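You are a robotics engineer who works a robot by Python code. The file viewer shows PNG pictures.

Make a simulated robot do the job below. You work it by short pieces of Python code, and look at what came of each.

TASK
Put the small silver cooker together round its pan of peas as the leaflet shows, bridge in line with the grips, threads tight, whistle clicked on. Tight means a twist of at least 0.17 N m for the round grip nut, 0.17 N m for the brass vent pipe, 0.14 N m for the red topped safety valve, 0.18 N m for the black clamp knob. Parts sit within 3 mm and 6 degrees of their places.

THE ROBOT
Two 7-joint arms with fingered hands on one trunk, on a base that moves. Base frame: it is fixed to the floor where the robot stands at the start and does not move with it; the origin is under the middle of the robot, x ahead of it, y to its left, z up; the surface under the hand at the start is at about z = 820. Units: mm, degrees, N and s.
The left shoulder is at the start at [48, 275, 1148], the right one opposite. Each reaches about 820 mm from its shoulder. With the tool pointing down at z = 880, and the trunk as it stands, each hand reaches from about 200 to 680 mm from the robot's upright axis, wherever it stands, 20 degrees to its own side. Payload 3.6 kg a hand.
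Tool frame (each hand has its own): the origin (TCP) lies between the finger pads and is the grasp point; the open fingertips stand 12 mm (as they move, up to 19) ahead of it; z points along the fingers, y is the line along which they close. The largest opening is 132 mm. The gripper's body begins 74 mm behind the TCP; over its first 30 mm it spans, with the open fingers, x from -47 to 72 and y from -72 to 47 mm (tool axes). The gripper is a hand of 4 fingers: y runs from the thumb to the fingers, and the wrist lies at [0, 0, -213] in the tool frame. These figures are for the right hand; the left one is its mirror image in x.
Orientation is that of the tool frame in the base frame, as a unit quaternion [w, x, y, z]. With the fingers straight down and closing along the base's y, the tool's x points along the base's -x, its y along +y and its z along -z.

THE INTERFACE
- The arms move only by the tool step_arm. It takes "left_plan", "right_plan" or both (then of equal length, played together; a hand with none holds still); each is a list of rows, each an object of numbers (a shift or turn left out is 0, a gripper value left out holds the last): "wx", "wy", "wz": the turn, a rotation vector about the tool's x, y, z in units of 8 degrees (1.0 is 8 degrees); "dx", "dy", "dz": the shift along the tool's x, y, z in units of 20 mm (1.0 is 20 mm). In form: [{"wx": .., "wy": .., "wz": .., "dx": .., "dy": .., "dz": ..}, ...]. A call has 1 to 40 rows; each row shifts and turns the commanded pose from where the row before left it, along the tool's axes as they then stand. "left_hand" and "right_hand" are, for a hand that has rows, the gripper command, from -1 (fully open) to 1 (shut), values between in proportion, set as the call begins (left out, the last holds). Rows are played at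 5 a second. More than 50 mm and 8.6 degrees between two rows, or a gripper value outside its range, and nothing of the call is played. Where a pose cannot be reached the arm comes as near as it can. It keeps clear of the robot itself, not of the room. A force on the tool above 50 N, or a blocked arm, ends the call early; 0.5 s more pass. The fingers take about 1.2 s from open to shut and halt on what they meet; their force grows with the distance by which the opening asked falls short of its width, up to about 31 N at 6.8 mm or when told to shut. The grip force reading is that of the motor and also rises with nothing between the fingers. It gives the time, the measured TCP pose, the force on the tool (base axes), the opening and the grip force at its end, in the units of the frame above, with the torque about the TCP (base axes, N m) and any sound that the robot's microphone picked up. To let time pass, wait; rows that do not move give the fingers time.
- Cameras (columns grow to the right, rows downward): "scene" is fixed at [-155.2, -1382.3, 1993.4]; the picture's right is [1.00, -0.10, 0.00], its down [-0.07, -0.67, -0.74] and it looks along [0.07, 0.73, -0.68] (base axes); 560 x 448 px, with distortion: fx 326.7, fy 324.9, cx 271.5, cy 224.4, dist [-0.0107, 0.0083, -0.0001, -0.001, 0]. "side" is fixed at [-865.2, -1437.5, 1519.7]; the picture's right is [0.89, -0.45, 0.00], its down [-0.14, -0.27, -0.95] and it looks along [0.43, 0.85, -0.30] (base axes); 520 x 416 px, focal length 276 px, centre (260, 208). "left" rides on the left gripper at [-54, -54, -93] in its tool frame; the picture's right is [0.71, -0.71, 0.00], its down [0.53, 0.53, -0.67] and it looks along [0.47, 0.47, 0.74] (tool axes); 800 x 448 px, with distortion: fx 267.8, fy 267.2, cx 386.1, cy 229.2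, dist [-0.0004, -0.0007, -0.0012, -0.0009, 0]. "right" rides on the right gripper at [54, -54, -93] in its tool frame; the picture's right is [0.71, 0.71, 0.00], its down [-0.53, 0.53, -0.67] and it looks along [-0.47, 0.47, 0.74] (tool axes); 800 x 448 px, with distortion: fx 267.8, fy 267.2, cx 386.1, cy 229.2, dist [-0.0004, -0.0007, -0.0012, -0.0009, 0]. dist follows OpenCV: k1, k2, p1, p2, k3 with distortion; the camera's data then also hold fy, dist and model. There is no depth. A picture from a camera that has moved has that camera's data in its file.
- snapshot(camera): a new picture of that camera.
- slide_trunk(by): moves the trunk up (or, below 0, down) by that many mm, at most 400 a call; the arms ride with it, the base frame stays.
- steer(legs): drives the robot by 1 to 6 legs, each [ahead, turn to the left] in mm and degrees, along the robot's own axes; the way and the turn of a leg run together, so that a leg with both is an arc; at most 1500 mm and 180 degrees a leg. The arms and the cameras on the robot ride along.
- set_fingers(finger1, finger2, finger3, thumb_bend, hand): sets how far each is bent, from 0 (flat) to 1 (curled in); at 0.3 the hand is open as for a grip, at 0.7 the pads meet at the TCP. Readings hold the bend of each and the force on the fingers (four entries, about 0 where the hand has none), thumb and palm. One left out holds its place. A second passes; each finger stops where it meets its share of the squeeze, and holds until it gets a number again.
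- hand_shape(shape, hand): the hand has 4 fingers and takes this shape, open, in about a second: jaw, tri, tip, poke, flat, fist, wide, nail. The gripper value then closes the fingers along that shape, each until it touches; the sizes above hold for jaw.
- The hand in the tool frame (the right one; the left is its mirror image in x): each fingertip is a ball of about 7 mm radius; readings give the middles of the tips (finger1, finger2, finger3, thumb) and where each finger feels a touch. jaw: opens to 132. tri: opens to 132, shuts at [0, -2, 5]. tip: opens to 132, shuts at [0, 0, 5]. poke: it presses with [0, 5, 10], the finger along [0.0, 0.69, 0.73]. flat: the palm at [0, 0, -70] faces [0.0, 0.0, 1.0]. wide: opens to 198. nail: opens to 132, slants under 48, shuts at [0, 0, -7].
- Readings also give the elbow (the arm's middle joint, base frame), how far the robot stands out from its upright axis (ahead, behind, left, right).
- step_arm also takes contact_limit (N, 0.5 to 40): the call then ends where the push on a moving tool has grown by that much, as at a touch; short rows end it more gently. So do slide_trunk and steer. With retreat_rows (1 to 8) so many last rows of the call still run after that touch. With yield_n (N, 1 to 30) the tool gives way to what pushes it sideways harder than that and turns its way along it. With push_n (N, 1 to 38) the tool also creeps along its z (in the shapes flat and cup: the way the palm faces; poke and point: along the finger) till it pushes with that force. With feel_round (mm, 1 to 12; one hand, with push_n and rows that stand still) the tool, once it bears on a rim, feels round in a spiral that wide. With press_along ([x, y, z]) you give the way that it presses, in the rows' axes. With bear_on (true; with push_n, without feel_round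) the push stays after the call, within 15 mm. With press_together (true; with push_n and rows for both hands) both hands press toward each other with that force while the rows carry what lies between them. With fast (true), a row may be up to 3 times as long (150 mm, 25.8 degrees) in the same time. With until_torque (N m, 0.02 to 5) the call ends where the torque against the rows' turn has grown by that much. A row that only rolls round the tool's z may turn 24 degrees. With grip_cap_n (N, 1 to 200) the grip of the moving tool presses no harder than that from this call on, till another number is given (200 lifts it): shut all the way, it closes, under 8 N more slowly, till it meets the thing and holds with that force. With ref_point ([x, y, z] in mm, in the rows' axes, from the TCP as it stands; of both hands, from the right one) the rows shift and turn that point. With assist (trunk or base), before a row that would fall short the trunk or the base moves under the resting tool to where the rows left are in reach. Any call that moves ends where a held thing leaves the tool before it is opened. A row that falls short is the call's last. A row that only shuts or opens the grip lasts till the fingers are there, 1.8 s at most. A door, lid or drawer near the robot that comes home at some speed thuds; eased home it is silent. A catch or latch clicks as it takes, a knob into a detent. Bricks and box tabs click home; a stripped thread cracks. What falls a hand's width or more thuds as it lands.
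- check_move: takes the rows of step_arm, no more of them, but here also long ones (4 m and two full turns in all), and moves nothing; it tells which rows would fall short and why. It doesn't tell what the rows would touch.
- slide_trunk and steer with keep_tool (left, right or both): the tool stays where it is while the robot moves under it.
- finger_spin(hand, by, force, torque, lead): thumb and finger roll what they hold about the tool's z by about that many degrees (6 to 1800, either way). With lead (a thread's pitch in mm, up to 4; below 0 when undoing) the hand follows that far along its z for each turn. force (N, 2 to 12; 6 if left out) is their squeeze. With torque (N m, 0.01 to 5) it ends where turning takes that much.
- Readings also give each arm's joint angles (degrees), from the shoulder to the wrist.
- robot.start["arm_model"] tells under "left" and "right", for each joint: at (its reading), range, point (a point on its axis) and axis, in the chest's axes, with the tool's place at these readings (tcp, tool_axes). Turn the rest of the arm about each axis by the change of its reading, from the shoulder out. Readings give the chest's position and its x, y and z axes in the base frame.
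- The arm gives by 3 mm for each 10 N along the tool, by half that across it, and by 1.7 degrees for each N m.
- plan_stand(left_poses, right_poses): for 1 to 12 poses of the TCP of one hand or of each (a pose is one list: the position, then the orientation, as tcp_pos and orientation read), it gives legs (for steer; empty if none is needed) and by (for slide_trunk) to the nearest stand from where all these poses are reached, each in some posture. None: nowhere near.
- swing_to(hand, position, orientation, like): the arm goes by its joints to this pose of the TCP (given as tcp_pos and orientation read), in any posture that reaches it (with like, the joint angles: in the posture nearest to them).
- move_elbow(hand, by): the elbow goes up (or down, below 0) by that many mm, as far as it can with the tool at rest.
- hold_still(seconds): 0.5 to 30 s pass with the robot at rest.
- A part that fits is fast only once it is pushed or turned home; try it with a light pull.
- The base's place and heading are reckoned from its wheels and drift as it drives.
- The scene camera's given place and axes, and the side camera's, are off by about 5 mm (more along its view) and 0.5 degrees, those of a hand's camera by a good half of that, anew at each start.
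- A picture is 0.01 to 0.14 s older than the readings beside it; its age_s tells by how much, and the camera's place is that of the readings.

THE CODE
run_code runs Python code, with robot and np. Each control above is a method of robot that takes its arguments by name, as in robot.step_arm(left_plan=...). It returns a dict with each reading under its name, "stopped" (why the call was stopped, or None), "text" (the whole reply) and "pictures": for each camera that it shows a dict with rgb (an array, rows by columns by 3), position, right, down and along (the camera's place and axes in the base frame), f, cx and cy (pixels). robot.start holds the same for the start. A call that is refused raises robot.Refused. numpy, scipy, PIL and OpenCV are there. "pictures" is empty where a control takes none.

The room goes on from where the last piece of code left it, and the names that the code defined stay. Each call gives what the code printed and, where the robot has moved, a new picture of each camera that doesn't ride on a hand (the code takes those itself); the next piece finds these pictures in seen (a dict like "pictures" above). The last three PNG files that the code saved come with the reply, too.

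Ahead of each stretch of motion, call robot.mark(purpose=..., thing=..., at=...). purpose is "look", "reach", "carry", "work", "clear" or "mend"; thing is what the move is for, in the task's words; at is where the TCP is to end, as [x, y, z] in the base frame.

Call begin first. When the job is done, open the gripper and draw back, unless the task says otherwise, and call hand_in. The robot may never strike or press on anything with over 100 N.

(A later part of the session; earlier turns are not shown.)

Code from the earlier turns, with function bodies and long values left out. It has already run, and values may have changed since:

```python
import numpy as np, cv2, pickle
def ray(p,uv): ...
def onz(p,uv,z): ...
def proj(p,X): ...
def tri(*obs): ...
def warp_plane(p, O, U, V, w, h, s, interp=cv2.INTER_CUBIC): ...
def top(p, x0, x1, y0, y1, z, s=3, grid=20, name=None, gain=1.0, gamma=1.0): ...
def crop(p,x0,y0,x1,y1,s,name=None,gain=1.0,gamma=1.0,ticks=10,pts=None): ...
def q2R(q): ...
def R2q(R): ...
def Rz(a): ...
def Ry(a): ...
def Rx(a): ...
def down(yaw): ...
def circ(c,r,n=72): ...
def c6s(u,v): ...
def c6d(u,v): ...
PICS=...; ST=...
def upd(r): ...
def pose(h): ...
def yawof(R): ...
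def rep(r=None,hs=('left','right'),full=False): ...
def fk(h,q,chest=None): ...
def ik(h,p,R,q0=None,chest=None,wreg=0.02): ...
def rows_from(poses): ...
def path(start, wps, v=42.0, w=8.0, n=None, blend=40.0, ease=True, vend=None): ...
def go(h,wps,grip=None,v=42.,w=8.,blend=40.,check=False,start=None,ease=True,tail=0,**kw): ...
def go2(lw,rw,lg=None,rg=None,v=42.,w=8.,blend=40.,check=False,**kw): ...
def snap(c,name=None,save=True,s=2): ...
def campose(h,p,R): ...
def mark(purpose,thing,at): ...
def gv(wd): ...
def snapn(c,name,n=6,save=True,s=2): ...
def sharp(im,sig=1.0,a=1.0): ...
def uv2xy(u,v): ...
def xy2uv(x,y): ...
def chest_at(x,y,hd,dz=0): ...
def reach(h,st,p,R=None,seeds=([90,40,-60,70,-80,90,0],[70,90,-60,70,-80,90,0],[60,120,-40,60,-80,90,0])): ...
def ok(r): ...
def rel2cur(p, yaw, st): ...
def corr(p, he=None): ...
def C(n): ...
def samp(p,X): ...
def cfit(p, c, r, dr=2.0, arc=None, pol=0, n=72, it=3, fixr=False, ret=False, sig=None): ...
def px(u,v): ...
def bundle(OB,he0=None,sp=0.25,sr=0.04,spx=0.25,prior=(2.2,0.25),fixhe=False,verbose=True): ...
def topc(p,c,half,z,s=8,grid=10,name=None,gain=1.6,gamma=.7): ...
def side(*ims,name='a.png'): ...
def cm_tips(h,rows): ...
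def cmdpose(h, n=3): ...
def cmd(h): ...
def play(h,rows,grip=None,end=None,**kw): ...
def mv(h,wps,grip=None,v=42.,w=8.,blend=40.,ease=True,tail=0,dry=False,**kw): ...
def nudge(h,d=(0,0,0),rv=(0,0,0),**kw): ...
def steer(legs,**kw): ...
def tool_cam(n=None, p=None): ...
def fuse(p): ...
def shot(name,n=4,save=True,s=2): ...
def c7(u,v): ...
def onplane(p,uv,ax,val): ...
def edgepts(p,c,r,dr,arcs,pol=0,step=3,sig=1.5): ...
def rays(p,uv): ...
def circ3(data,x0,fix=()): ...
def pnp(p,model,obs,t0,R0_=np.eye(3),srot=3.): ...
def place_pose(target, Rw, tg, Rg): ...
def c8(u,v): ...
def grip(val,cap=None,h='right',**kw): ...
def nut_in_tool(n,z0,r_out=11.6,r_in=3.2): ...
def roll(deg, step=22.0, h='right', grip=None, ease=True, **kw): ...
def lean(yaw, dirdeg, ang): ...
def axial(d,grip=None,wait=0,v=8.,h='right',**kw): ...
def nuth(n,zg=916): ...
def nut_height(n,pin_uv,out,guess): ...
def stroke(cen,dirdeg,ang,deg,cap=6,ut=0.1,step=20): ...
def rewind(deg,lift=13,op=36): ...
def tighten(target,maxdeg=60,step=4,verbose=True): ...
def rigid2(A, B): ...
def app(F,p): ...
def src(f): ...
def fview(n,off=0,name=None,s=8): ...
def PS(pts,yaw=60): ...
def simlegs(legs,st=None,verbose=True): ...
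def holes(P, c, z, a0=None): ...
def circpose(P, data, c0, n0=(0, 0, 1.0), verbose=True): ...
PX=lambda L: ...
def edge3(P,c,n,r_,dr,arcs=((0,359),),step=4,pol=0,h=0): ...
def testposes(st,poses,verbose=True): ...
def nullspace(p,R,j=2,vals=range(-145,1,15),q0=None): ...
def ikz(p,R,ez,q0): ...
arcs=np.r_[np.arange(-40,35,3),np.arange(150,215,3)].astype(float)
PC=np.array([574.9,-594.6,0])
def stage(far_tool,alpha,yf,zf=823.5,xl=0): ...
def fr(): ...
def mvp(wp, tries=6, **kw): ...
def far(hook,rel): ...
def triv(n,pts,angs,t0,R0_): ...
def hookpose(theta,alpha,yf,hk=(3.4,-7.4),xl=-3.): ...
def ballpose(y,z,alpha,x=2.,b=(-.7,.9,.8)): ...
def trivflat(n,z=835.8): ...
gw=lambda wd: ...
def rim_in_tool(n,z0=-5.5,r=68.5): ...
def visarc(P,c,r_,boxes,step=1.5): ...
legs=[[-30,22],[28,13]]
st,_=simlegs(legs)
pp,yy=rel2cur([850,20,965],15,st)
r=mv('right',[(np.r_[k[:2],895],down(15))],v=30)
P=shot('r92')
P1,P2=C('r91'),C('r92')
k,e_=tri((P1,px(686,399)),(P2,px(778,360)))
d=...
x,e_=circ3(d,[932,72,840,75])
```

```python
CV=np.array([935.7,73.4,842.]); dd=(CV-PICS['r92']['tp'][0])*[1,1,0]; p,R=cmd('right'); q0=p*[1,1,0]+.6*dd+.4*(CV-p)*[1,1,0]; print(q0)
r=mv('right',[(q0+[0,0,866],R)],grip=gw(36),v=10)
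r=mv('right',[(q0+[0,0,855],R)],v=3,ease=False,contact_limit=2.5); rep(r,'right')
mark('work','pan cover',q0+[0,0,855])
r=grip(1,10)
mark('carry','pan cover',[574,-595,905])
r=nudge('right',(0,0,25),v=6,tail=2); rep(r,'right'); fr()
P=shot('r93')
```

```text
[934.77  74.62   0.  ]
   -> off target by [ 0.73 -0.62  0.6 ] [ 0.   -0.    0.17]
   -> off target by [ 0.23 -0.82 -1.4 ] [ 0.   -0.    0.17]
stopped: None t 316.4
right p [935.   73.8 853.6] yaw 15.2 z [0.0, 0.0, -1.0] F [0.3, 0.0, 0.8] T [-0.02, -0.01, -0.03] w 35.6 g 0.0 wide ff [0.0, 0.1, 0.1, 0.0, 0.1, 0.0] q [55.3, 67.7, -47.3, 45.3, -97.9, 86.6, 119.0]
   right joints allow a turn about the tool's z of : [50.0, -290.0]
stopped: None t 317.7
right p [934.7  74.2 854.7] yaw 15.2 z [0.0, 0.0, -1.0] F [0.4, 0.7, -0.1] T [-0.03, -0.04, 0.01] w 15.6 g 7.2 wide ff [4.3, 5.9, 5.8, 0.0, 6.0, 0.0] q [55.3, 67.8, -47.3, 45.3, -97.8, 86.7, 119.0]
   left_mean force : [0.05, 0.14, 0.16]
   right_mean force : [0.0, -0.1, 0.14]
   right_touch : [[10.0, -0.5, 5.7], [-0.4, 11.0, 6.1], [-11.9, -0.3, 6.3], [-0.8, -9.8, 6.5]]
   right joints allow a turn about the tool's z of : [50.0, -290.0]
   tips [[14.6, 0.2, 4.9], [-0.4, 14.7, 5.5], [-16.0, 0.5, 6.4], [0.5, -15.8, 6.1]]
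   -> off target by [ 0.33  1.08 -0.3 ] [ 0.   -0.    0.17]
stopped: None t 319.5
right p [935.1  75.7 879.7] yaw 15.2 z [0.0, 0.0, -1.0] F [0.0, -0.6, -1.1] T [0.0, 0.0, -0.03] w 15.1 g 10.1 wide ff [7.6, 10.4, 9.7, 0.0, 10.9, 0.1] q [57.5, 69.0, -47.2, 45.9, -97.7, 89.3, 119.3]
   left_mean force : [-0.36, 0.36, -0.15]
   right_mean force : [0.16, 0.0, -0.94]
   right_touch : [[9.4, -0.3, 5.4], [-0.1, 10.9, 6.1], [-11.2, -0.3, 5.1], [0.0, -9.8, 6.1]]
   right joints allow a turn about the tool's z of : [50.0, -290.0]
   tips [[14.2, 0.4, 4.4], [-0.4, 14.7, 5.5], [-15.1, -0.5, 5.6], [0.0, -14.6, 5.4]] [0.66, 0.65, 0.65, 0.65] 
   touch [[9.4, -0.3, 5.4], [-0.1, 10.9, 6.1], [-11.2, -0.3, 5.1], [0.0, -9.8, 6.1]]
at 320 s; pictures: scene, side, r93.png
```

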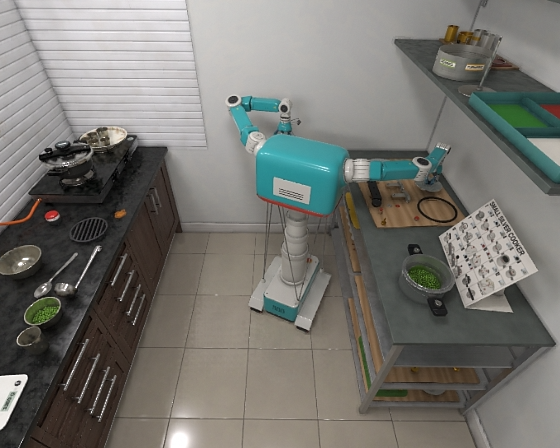

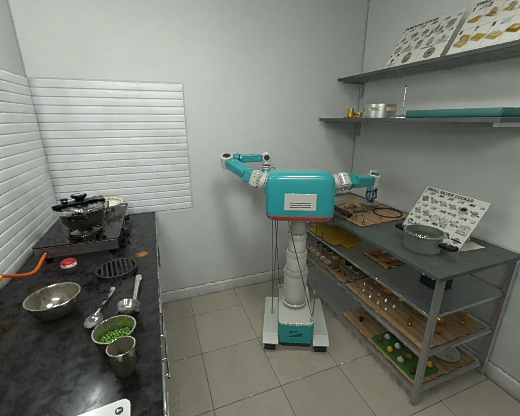

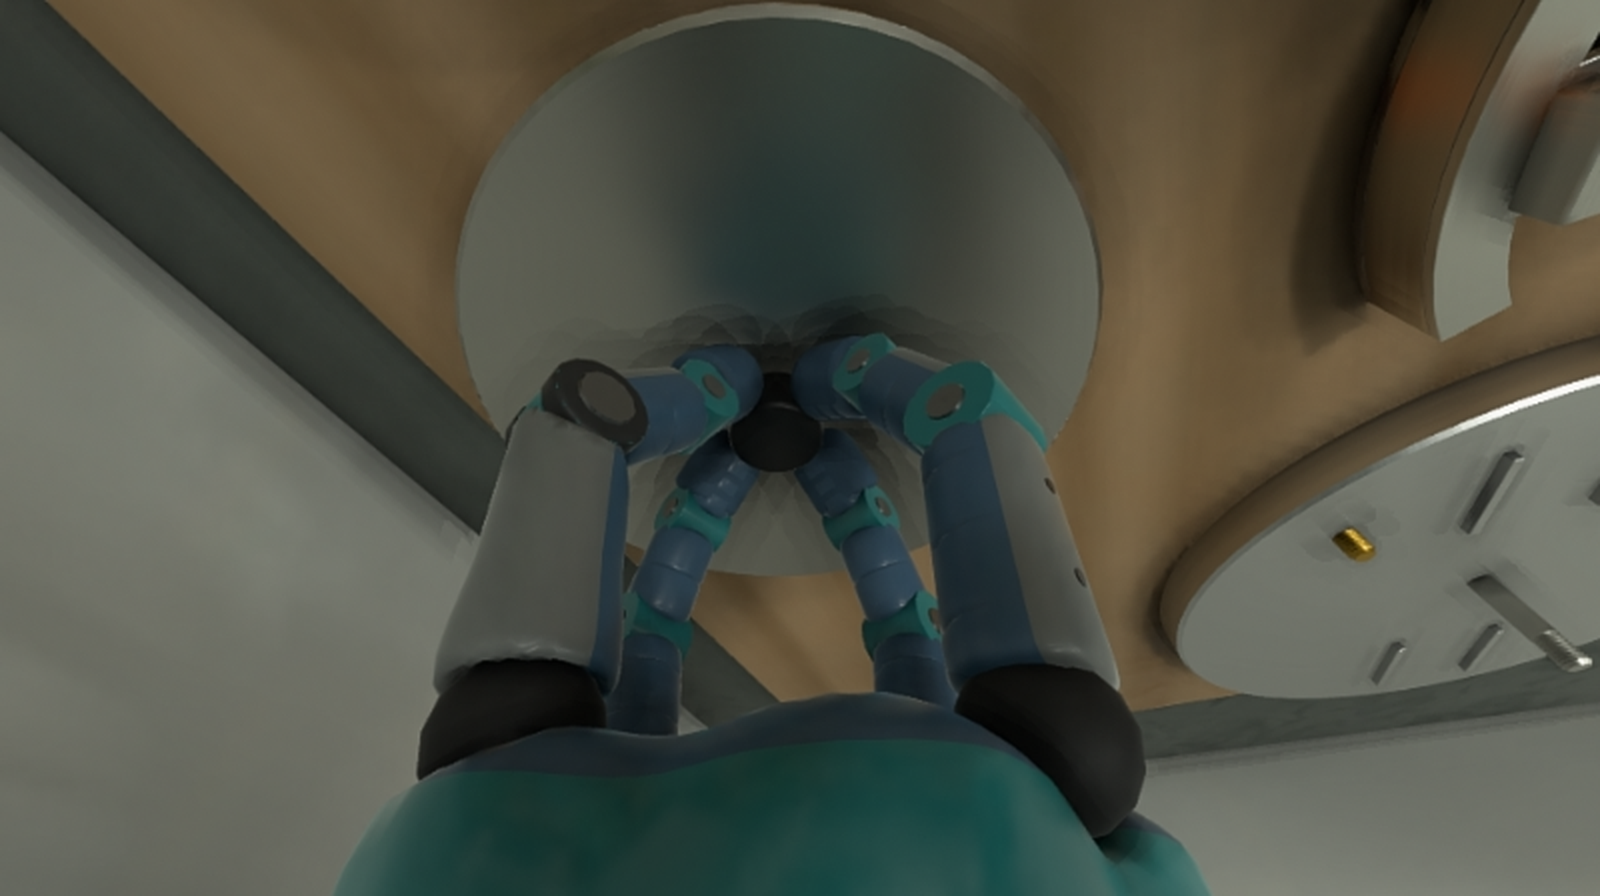

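```python
for legs in ([[-20,-35]],[[-10,-35]],[[-28,-35]]): simlegs(legs)
p,R=cmd('right')
r=mv('right',[(p+[-8,-3,50],R),(np.array([770,-40,990.]),down(40))],v=34,w=7,blend=50)
P=shot('r94')
r=steer([[-20,-35]])
r=mv('right',[(PC+[0,0,965],down(40))],v=32,w=7); rep(r,'right')
P=shot('r95')
```

```text
ends [121.7  -6.4  22.5] uv [122.   6.] max u 445 shoulder [ 272. -242.]
ends [129.2  -0.   22.5] uv [129.  13.] max u 448 shoulder [ 279. -235.]
ends [115.6 -11.4  22.5] uv [116.  -0.] max u 443 shoulder [ 266. -247.]
   -> off target by [1.  0.5 0.4] [-0.22 -0.08 -0.12]
base [119.5, -7.2, 22.9] None
   -> off target by [0.  0.  0.5] [ 0.25 -0.03 -0.01]
stopped: None t 326.6
right p [ 574.9 -594.6  965.5] yaw 40.0 z [0.001, 0.004, -1.0] F [-0.3, 0.0, -1.6] T [-0.02, 0.01, -0.03] w 16.8 g 9.8 wide ff [7.8, 11.1, 9.8, 0.0, 11.2, 0.1] q [37.5, 129.7, -75.9, 89.4, -49.6, 63.3, 36.3]
   right_touch : [[9.6, 0.6, 4.9], [0.2, 11.5, 5.1], [-12.0, -0.3, 4.7], [-0.6, -11.1, 4.8]]
   right joints allow a turn about the tool's z of : [170.0, -210.0]
at 327 s; pictures: scene, side, r94.png, r95.png
```

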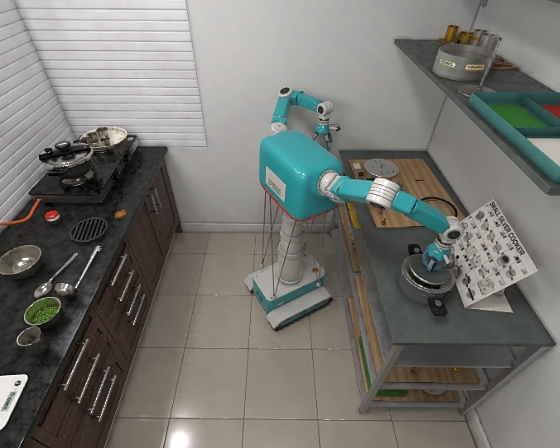

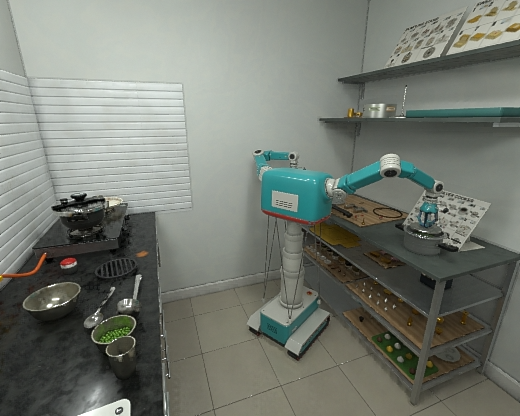

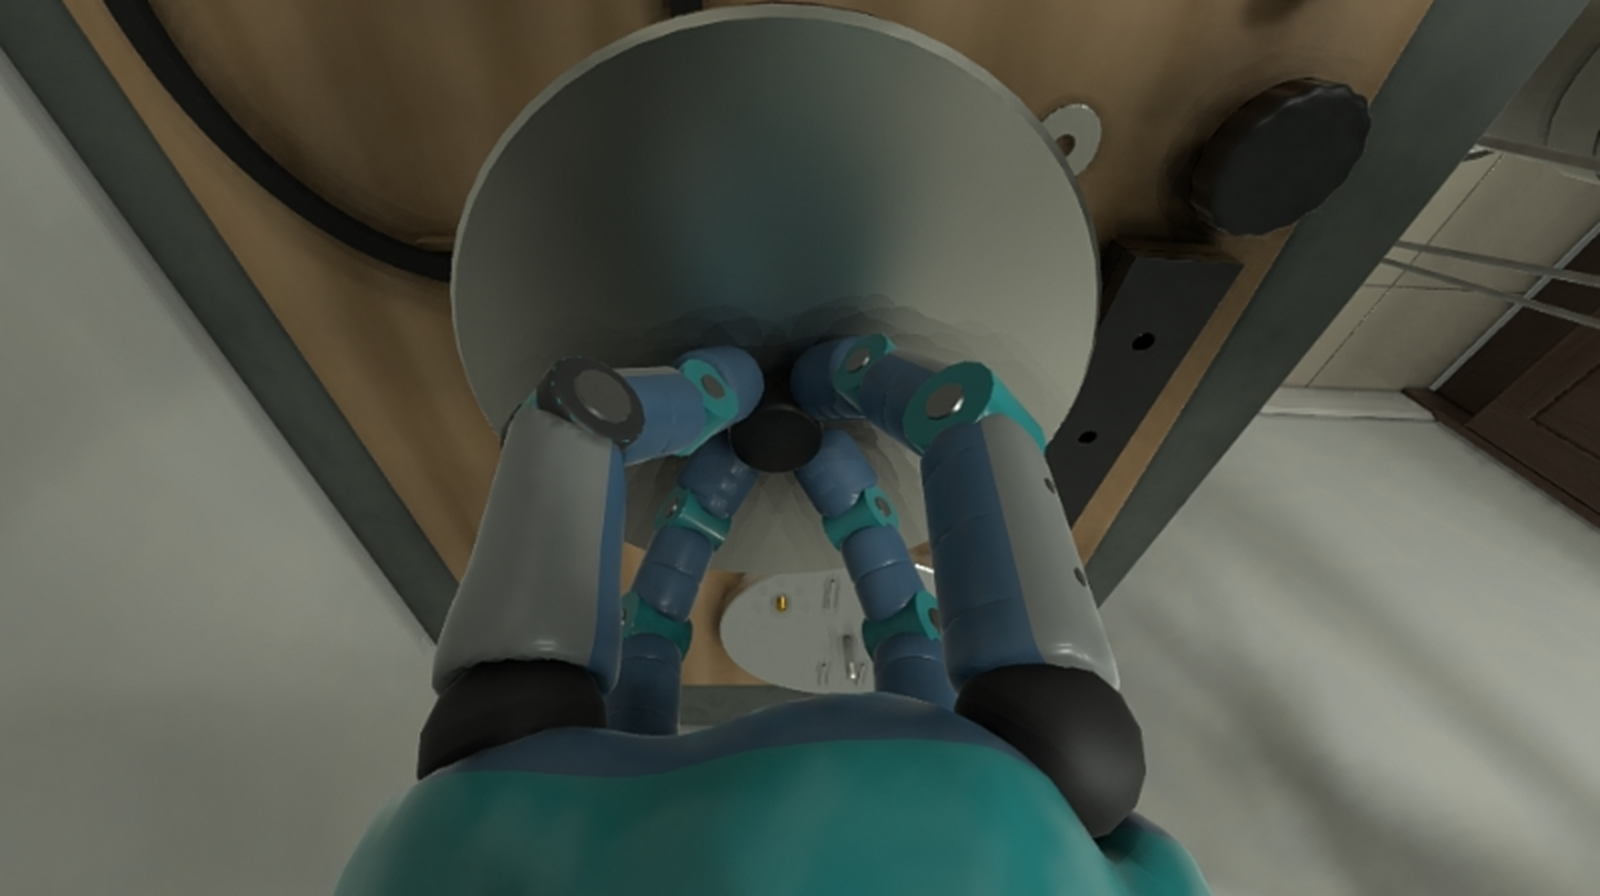

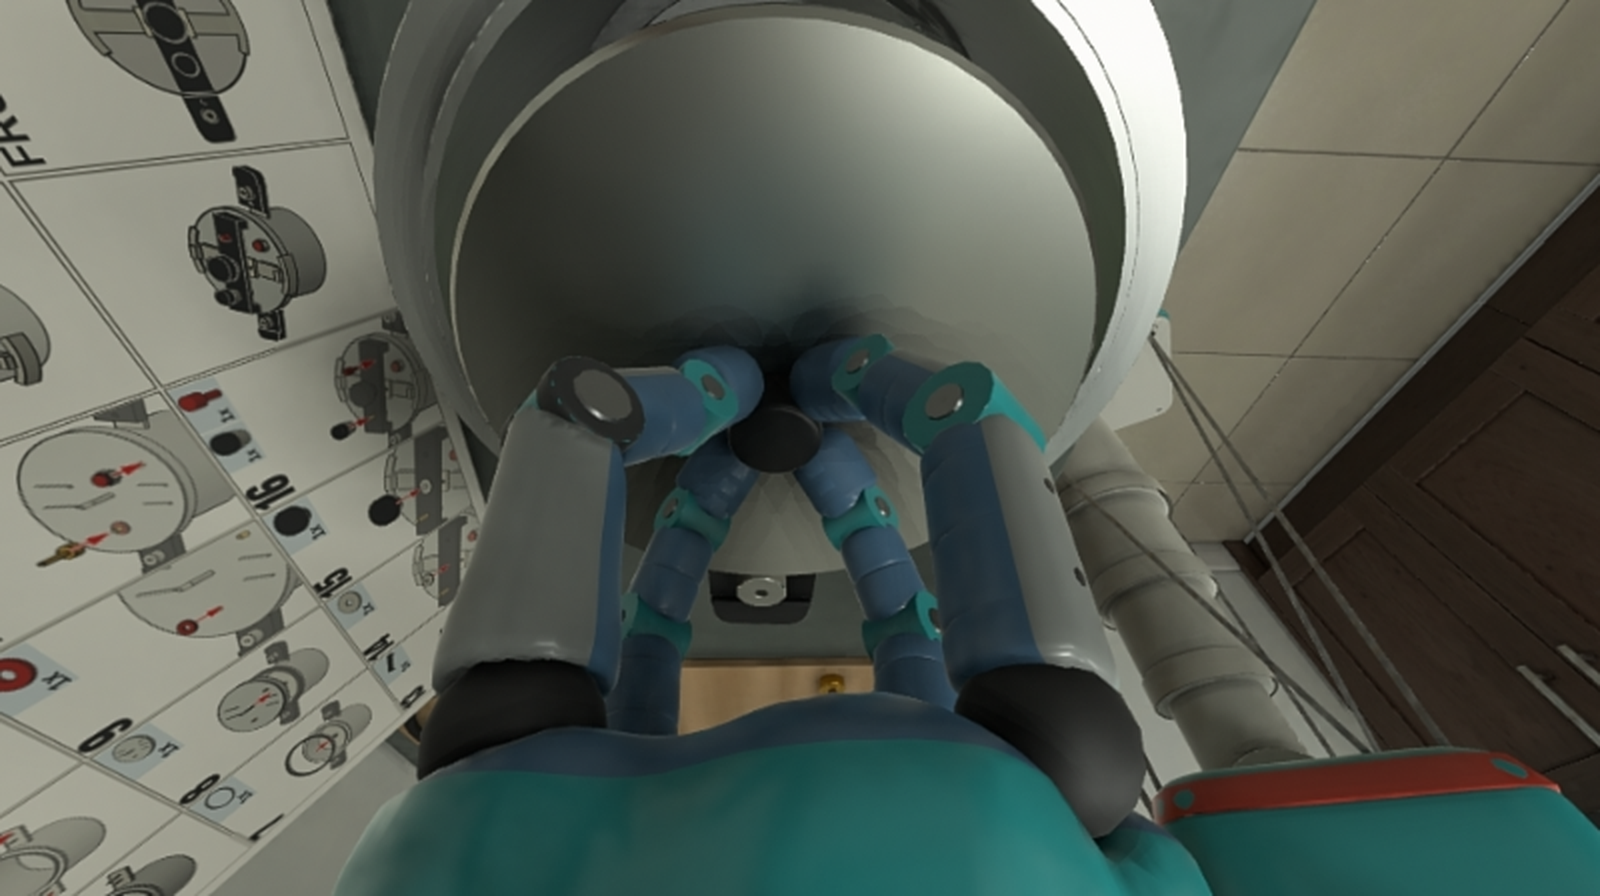

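```python
P=C('r95'); a_=visarc(P,PC+[0,0,925],103.4,[(300,8,470,400),(1100,8,1300,400)])
o=cfit(P,PC+[0,0,925],103.4,3,arc=a_,fixr=True); print(o,cfit(P,PC+[0,0,925],103.4,3,arc=a_)); potc=o['c']*[1,1,0]
tp_,Rp=PICS['r95']['tp']
top_=PX([(780,17),(640,42),(545,100),(478,190),(456,285),(470,370),(900,38),(1010,100),(1075,190),(1096,290),(1080,390),(780,575),(660,558),(890,560)])
for r_ in (72,73,74):
    c,n=circpose(P,[(r_,0,top_)],tp_-[0,0,14]); print(Rp.T@(c-tp_))
kt=cfit(P,tp_-[0,0,-1],10.3,2); print(kt)
crop(P,200,0,580,300,3.6,'a.png',gain=1.3,gamma=.8,ticks=20,pts=np.array(top_))
```

```text
{'c': array([ 574.37, -593.47,  925.  ]), 'r': 103.4, 'med': 0.09293164786315344, 'n': 64, 'uv': array([388.9 , 175.07])} {'c': array([ 574.3 , -593.89,  925.  ]), 'r': 103.18879948990761, 'med': 0.08249015563118434, 'n': 62, 'uv': array([388.96, 174.41])}
   c [ 575.03 -596.55  953.55] n [ 0.01 -0.    1.  ] tilt 0.7 toward -5 res 1.14
[ 1.21 -1.69 11.49]
   c [ 575.12 -595.49  952.09] n [ 0.01 -0.    1.  ] tilt 0.7 toward -5 res 1.16
[ 0.47 -0.94 12.96]
   c [ 575.21 -594.43  950.62] n [ 0.01 -0.    1.  ] tilt 0.7 toward -5 res 1.18
[-0.28 -0.19 14.42]
{'c': array([ 575.34, -594.51,  966.05]), 'r': 10.076872443941005, 'med': 0.2169219239725031, 'n': 71, 'uv': array([387.2 , 220.24])}
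at 327 s; pictures: a.png
```

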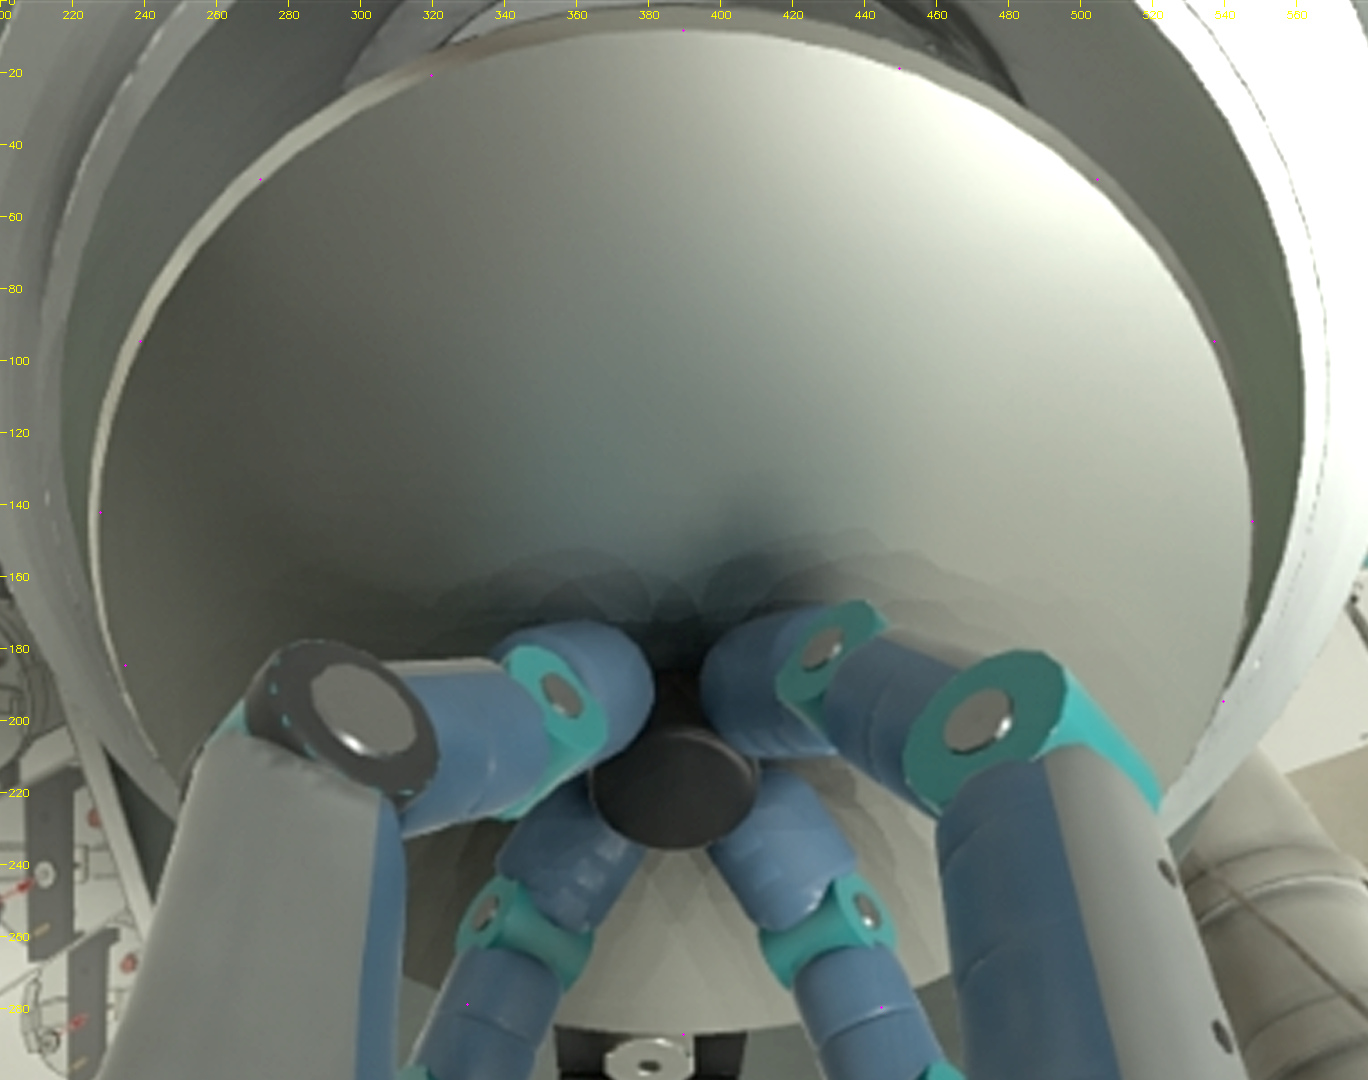

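```python
p,R=cmd('right'); d=(potc+[-.75,-.5,0]-np.array([575.2,-594.5,0])); q0=p*[1,1,0]+d; print(q0)
r=mv('right',[(q0+[0,0,945],R),(q0+[0,0,918],R)],v=14,blend=5); rep(r,'right')
r=mv('right',[(q0+[0,0,899],R)],v=3,ease=False,contact_limit=2.5); rep(r,'right')
P=shot('r96')
```

```text
[ 573.32 -594.07    0.  ]
   -> off target by [-1.92 -0.23  0.7 ] [ 0.11  0.04 -0.27]
stopped: None t 328.1
right p [ 571.4 -594.3  918.7] yaw 39.7 z [-0.001, 0.002, -1.0] F [-0.3, 0.0, -0.2] T [-0.01, 0.04, -0.01] w 16.4 g 9.9 wide ff [7.5, 11.0, 9.0, 0.0, 11.3, 0.0] q [35.6, 126.3, -79.7, 91.0, -50.0, 55.7, 36.8]
   right_touch : [[10.4, -0.3, 4.9], [0.0, 10.8, 4.7], [-12.1, -0.1, 6.3], [0.0, -11.3, 4.3]]
   right joints allow a turn about the tool's z of : [140.0, -210.0]
   -> off target by [-1.12 -1.53  6.1 ] [-0.    0.   -0.27]
stopped: stopped in row 7 (right hand): the force on the tool changed by as much as was asked; the commanded pose now lies on the row's line, as far along as the tool got t 329.9
right p [ 572.2 -595.6  905.1] yaw 39.7 z [0.0, 0.0, -1.0] F [-0.1, -0.8, 1.4] T [0.02, 0.02, 0.03] w 15.9 g 10.0 wide ff [7.9, 11.3, 9.7, 0.1, 11.2, 0.0] q [35.0, 124.9, -80.4, 90.7, -50.1, 54.0, 36.8]
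   right_touch : [[10.0, 0.5, 4.6], [0.2, 11.4, 6.1], [-12.4, 0.3, 5.7], [0.3, -11.6, 4.8]]
   right joints allow a turn about the tool's z of : [140.0, -210.0]
   stopped in row 7 (right hand) : the force on the tool changed by as much as was asked; the commanded pose now lies on the row's line, as far along as the tool got
at 330 s; pictures: scene, side, r96.png
```

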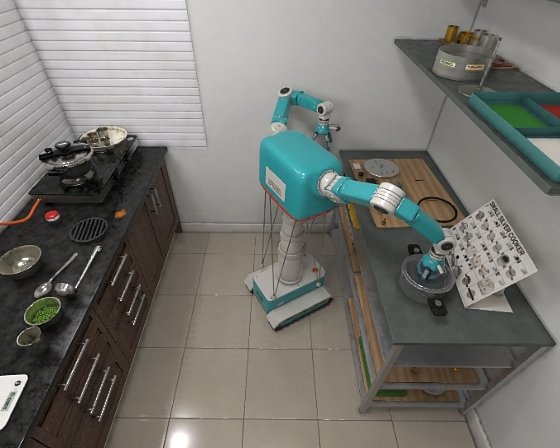

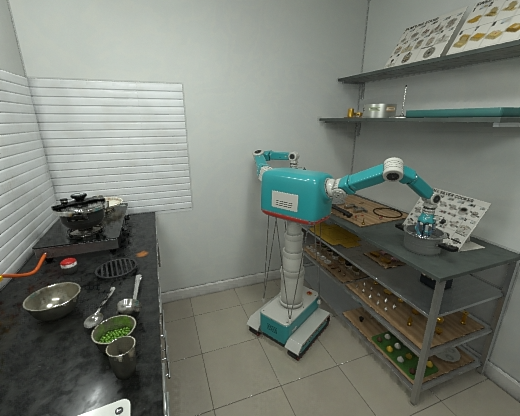

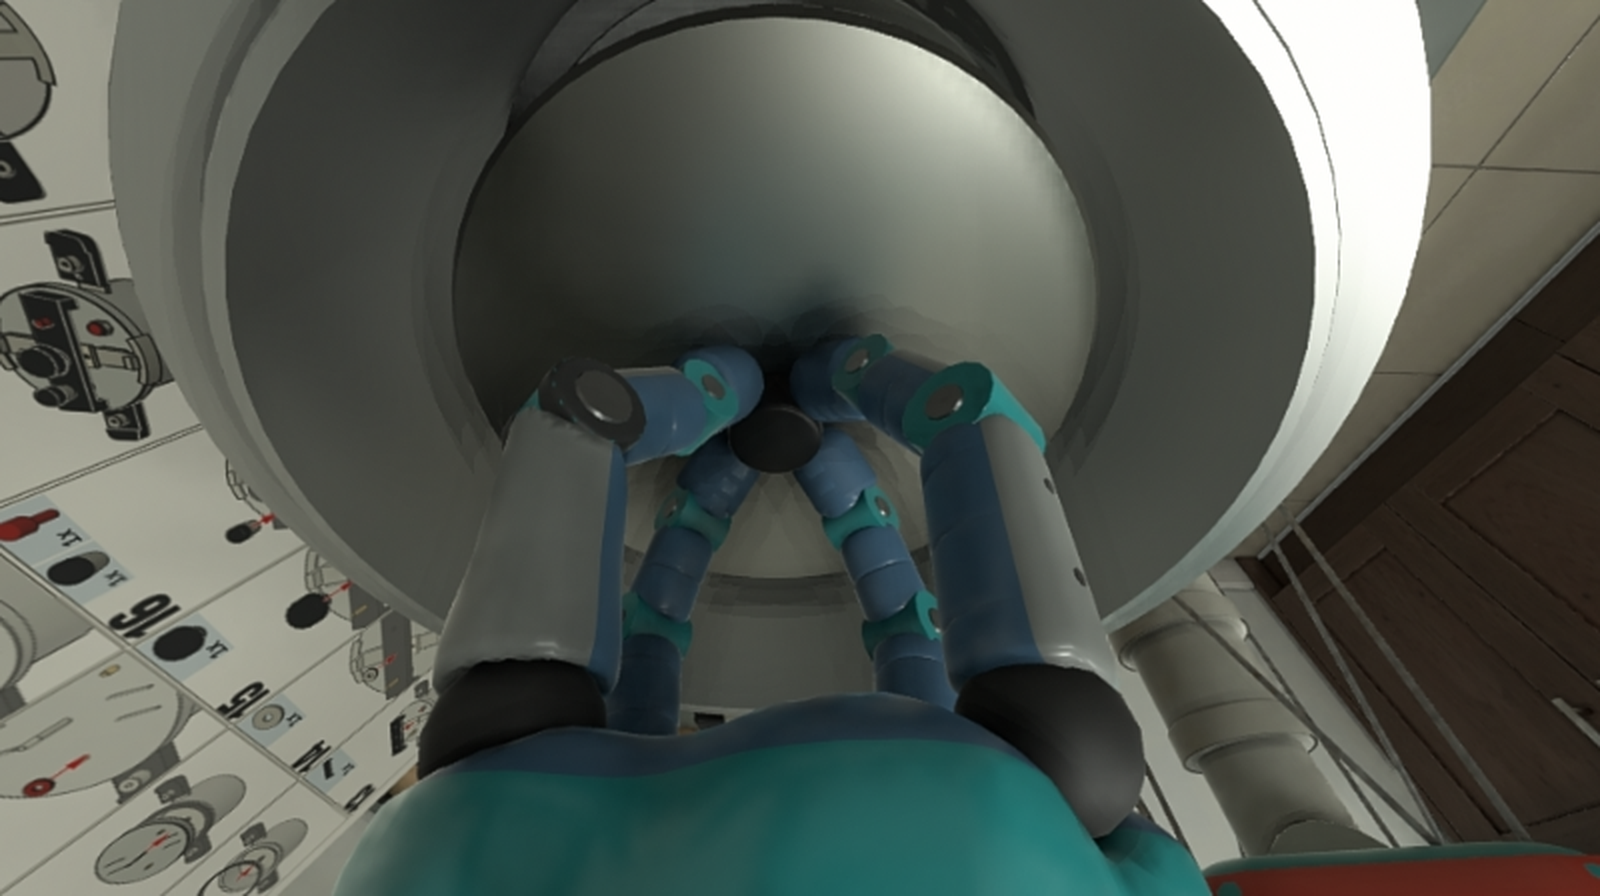

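```python
P=C('r96'); tp_,Rp=PICS['r96']['tp']; a_=visarc(P,PC+[0,0,929],88,[(150,8,440,600),(1130,8,1400,560)])
o=cfit(P,PC+[0,0,929],88,2,arc=a_); print(o,tp_,tp_-o['c'],pose('right')[0])
assert np.linalg.norm((tp_-o['c'])[:2])<2.6
mark('clear','pan cover',PC+[8,20,1000])
p,R=cmd('right')
r=play('right',[dict(dx=0.)]*2,gw(40),(p,R))
r=mv('right',[(p+[0,0,40],R),(PC+[4,10,985],R)],v=28); rep(r,'right')
P=shot('r97')
```

```text
{'c': array([ 573.97, -594.56,  929.  ]), 'r': 88.60500631421989, 'med': 0.028076902503400447, 'n': 88, 'uv': array([385.37, 258.22])} [ 572.72 -595.01  905.4 ] [ -1.25  -0.45 -23.6 ] [ 572.2 -595.6  905.1]
   -> off target by [-0.7 -1.2 -1. ] [ 0.05 -0.01 -0.26]
stopped: None t 333.2
right p [ 578.2 -585.8  984. ] yaw 39.7 z [-0.001, 0.002, -1.0] F [0.7, -0.5, -0.6] T [-0.01, 0.03, -0.02] w 38.9 g 0.0 wide ff [0.1, 0.1, 0.1, 0.1, 0.0, 0.1] q [35.9, 131.1, -71.7, 90.0, -49.4, 65.8, 37.9]
   right joints allow a turn about the tool's z of : [170.0, -210.0]
at 333 s; pictures: scene, side, r97.png
```

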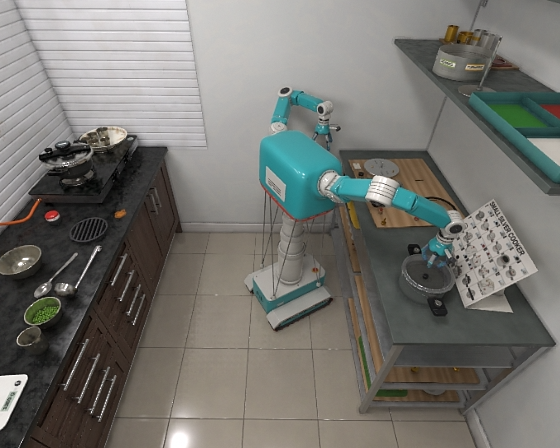

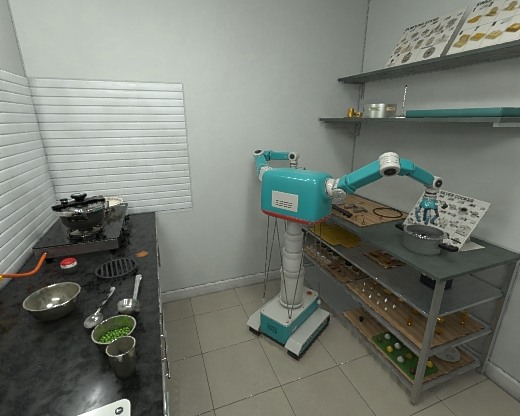

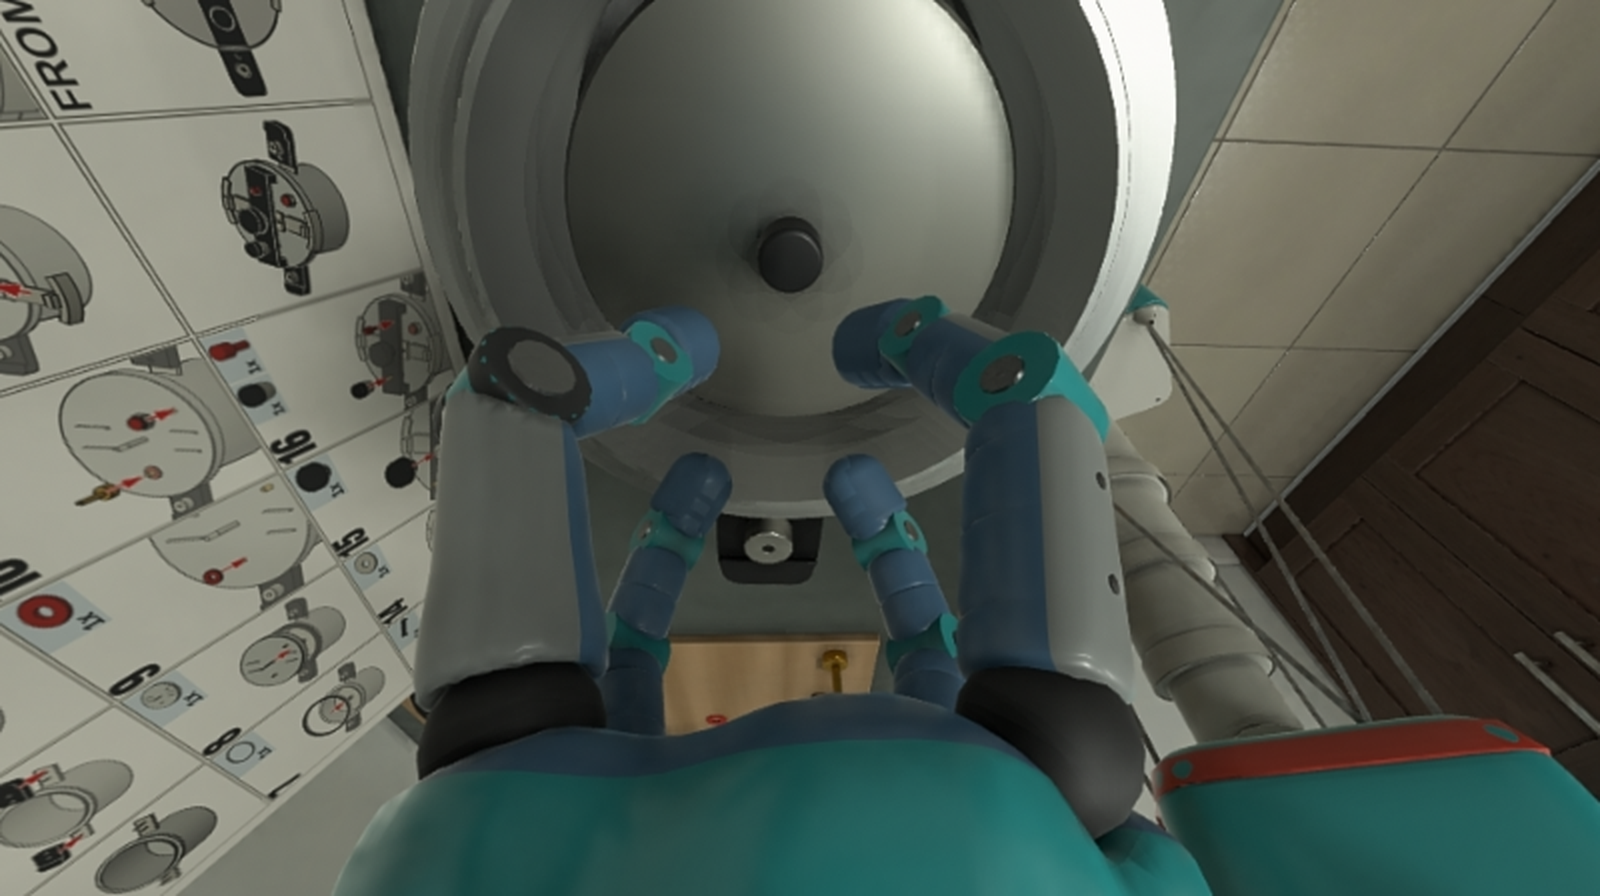

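```python
P=C('r97'); o=cfit(P,PC+[0,0,925],103.4,2.5,arc=arcs); print(o)
a_=visarc(P,PC+[0,0,890],74,[(540,8,680,300),(900,8,1040,290),(740,380,860,440)])
E=edgepts(P,np.r_[o['c'][:2]+[-1,-.5],890.5],74,2.5,[(a,a) for a in a_])
c,n=circpose(P,[(74,0,E)],PC+[0,0,890]); print(c-o['c'])
print(cfit(P,onz(P,px(790,261),906),10.2,1.5))
P=C('r91'); side(crop(P,80,0,400,130,4.5,gain=2,gamma=.7),name='a.png')
side(crop(C('r83'),180,0,300,180,4,gain=2.5,gamma=.7),crop(C('r83'),490,0,610,180,4,gain=2.5,gamma=.7),crop(C('r94'),40,0,240,180,4,gain=2.5,gamma=.7),name='b.png')
```

```text
{'c': array([ 573.79, -594.67,  925.  ]), 'r': 102.89281394878982, 'med': 0.05815158107711227, 'n': 35, 'uv': array([394.08, 143.45])}
   c [ 573.5  -594.52  892.1 ] n [0.01 0.02 1.  ] tilt 1.0 toward 74 res 1.88
[ -0.29   0.16 -32.9 ]
{'c': array([ 572.95, -594.86,  906.  ]), 'r': 10.634277028907286, 'med': 0.11177542860957956, 'n': 71, 'uv': array([394.72, 130.36])}
at 333 s; pictures: a.png, b.png
```

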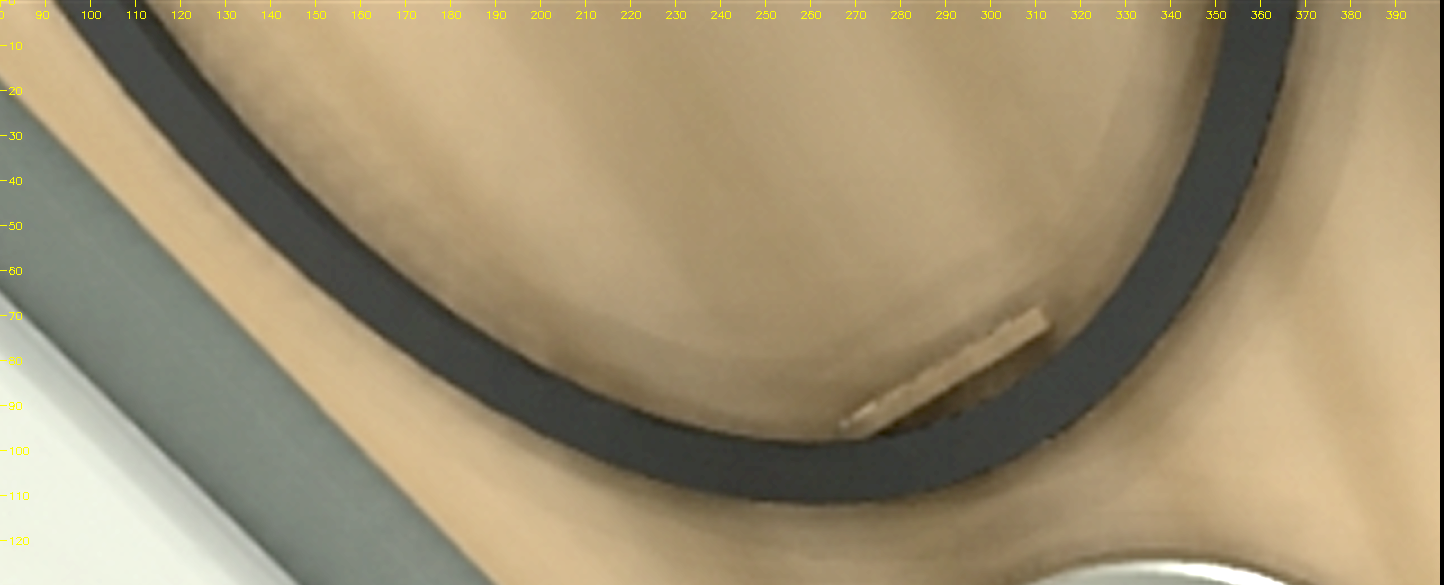

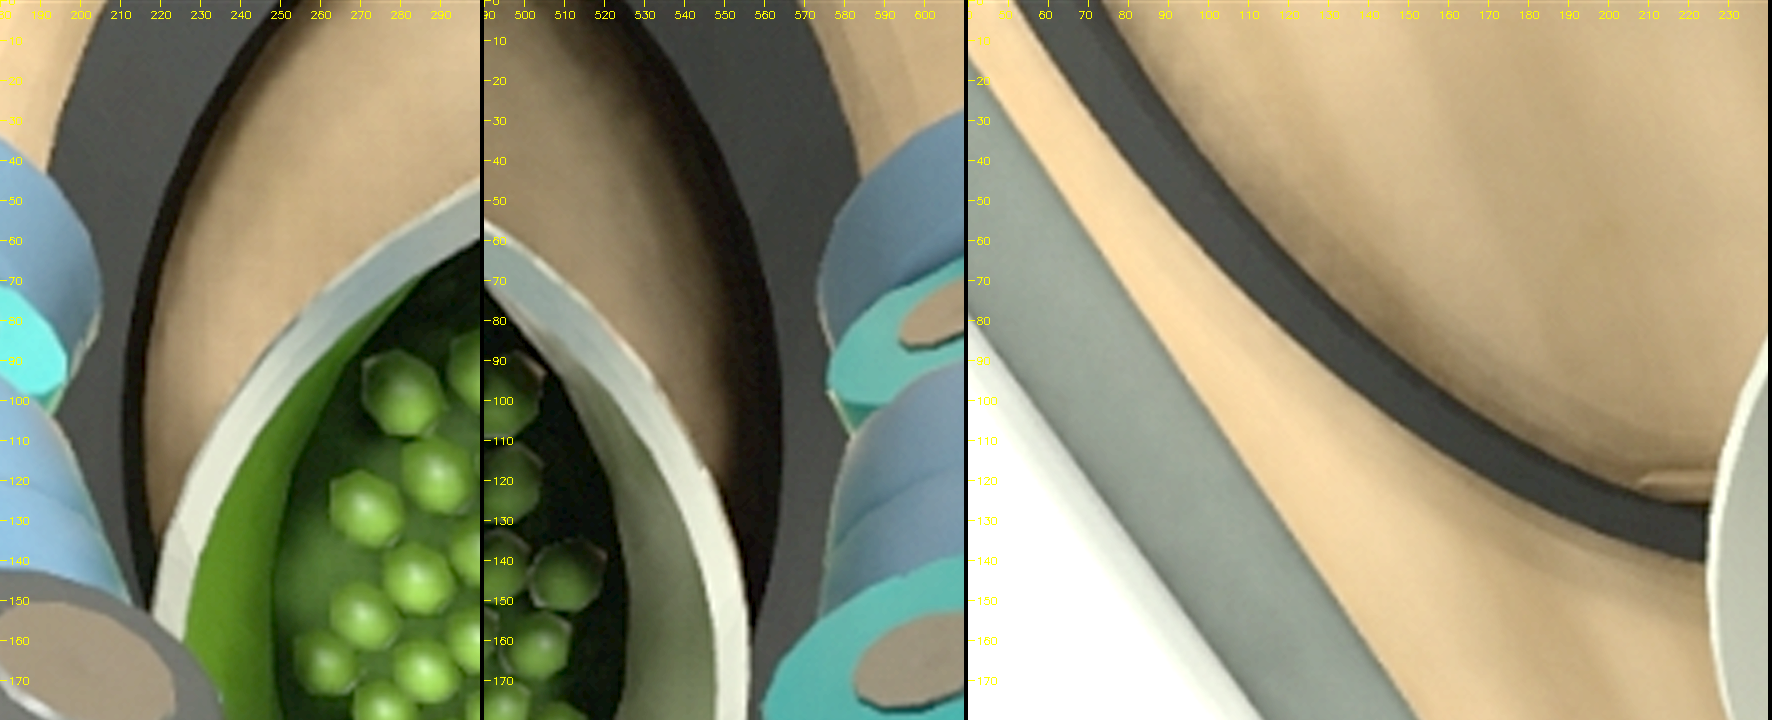

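```python
mark('reach','gasket',[894,-117,835])
simlegs([[-3,15]])
r=mv('right',[(np.array([745,-300,990.]),down(33))],grip=gw(150),v=40,w=8)
r=steer([[-3,15]])
r=mv('right',[(np.array([885,-118,905.]),down(48))],v=34); rep(r,'right'); print(ST['right_fingertips'])
P=shot('r98')
```

```text
ends [126.6 -14.7  37.9] uv [127.  -2.] max u 444 shoulder [ 334. -202.]
   -> off target by [1.1 1.3 0.2] [-0.22 -0.07  0.35]
base [122.1, -20.4, 37.6] None
   -> off target by [-1.8 -0.2 -0.8] [-0.16 -0.2   0.05]
stopped: None t 339.6
right p [ 883.2 -118.2  904.2] yaw 48.1 z [0.003, -0.003, -1.0] F [0.5, -0.4, -0.2] T [0.04, -0.04, 0.02] w 151.6 g 0.0 wide ff [0.0, 0.1, 0.0, 0.1, 0.1, 0.0] q [62.3, 65.6, -48.3, 54.5, -99.3, 93.2, 79.5]
   right joints allow a turn about the tool's z of : [90.0, -250.0]
[[82.0, 0.0, -0.5], [0.2, 81.4, 0.1], [-82.1, -0.8, 0.4], [0.5, -81.1, 0.3]]
at 340 s; pictures: scene, side, r98.png
```

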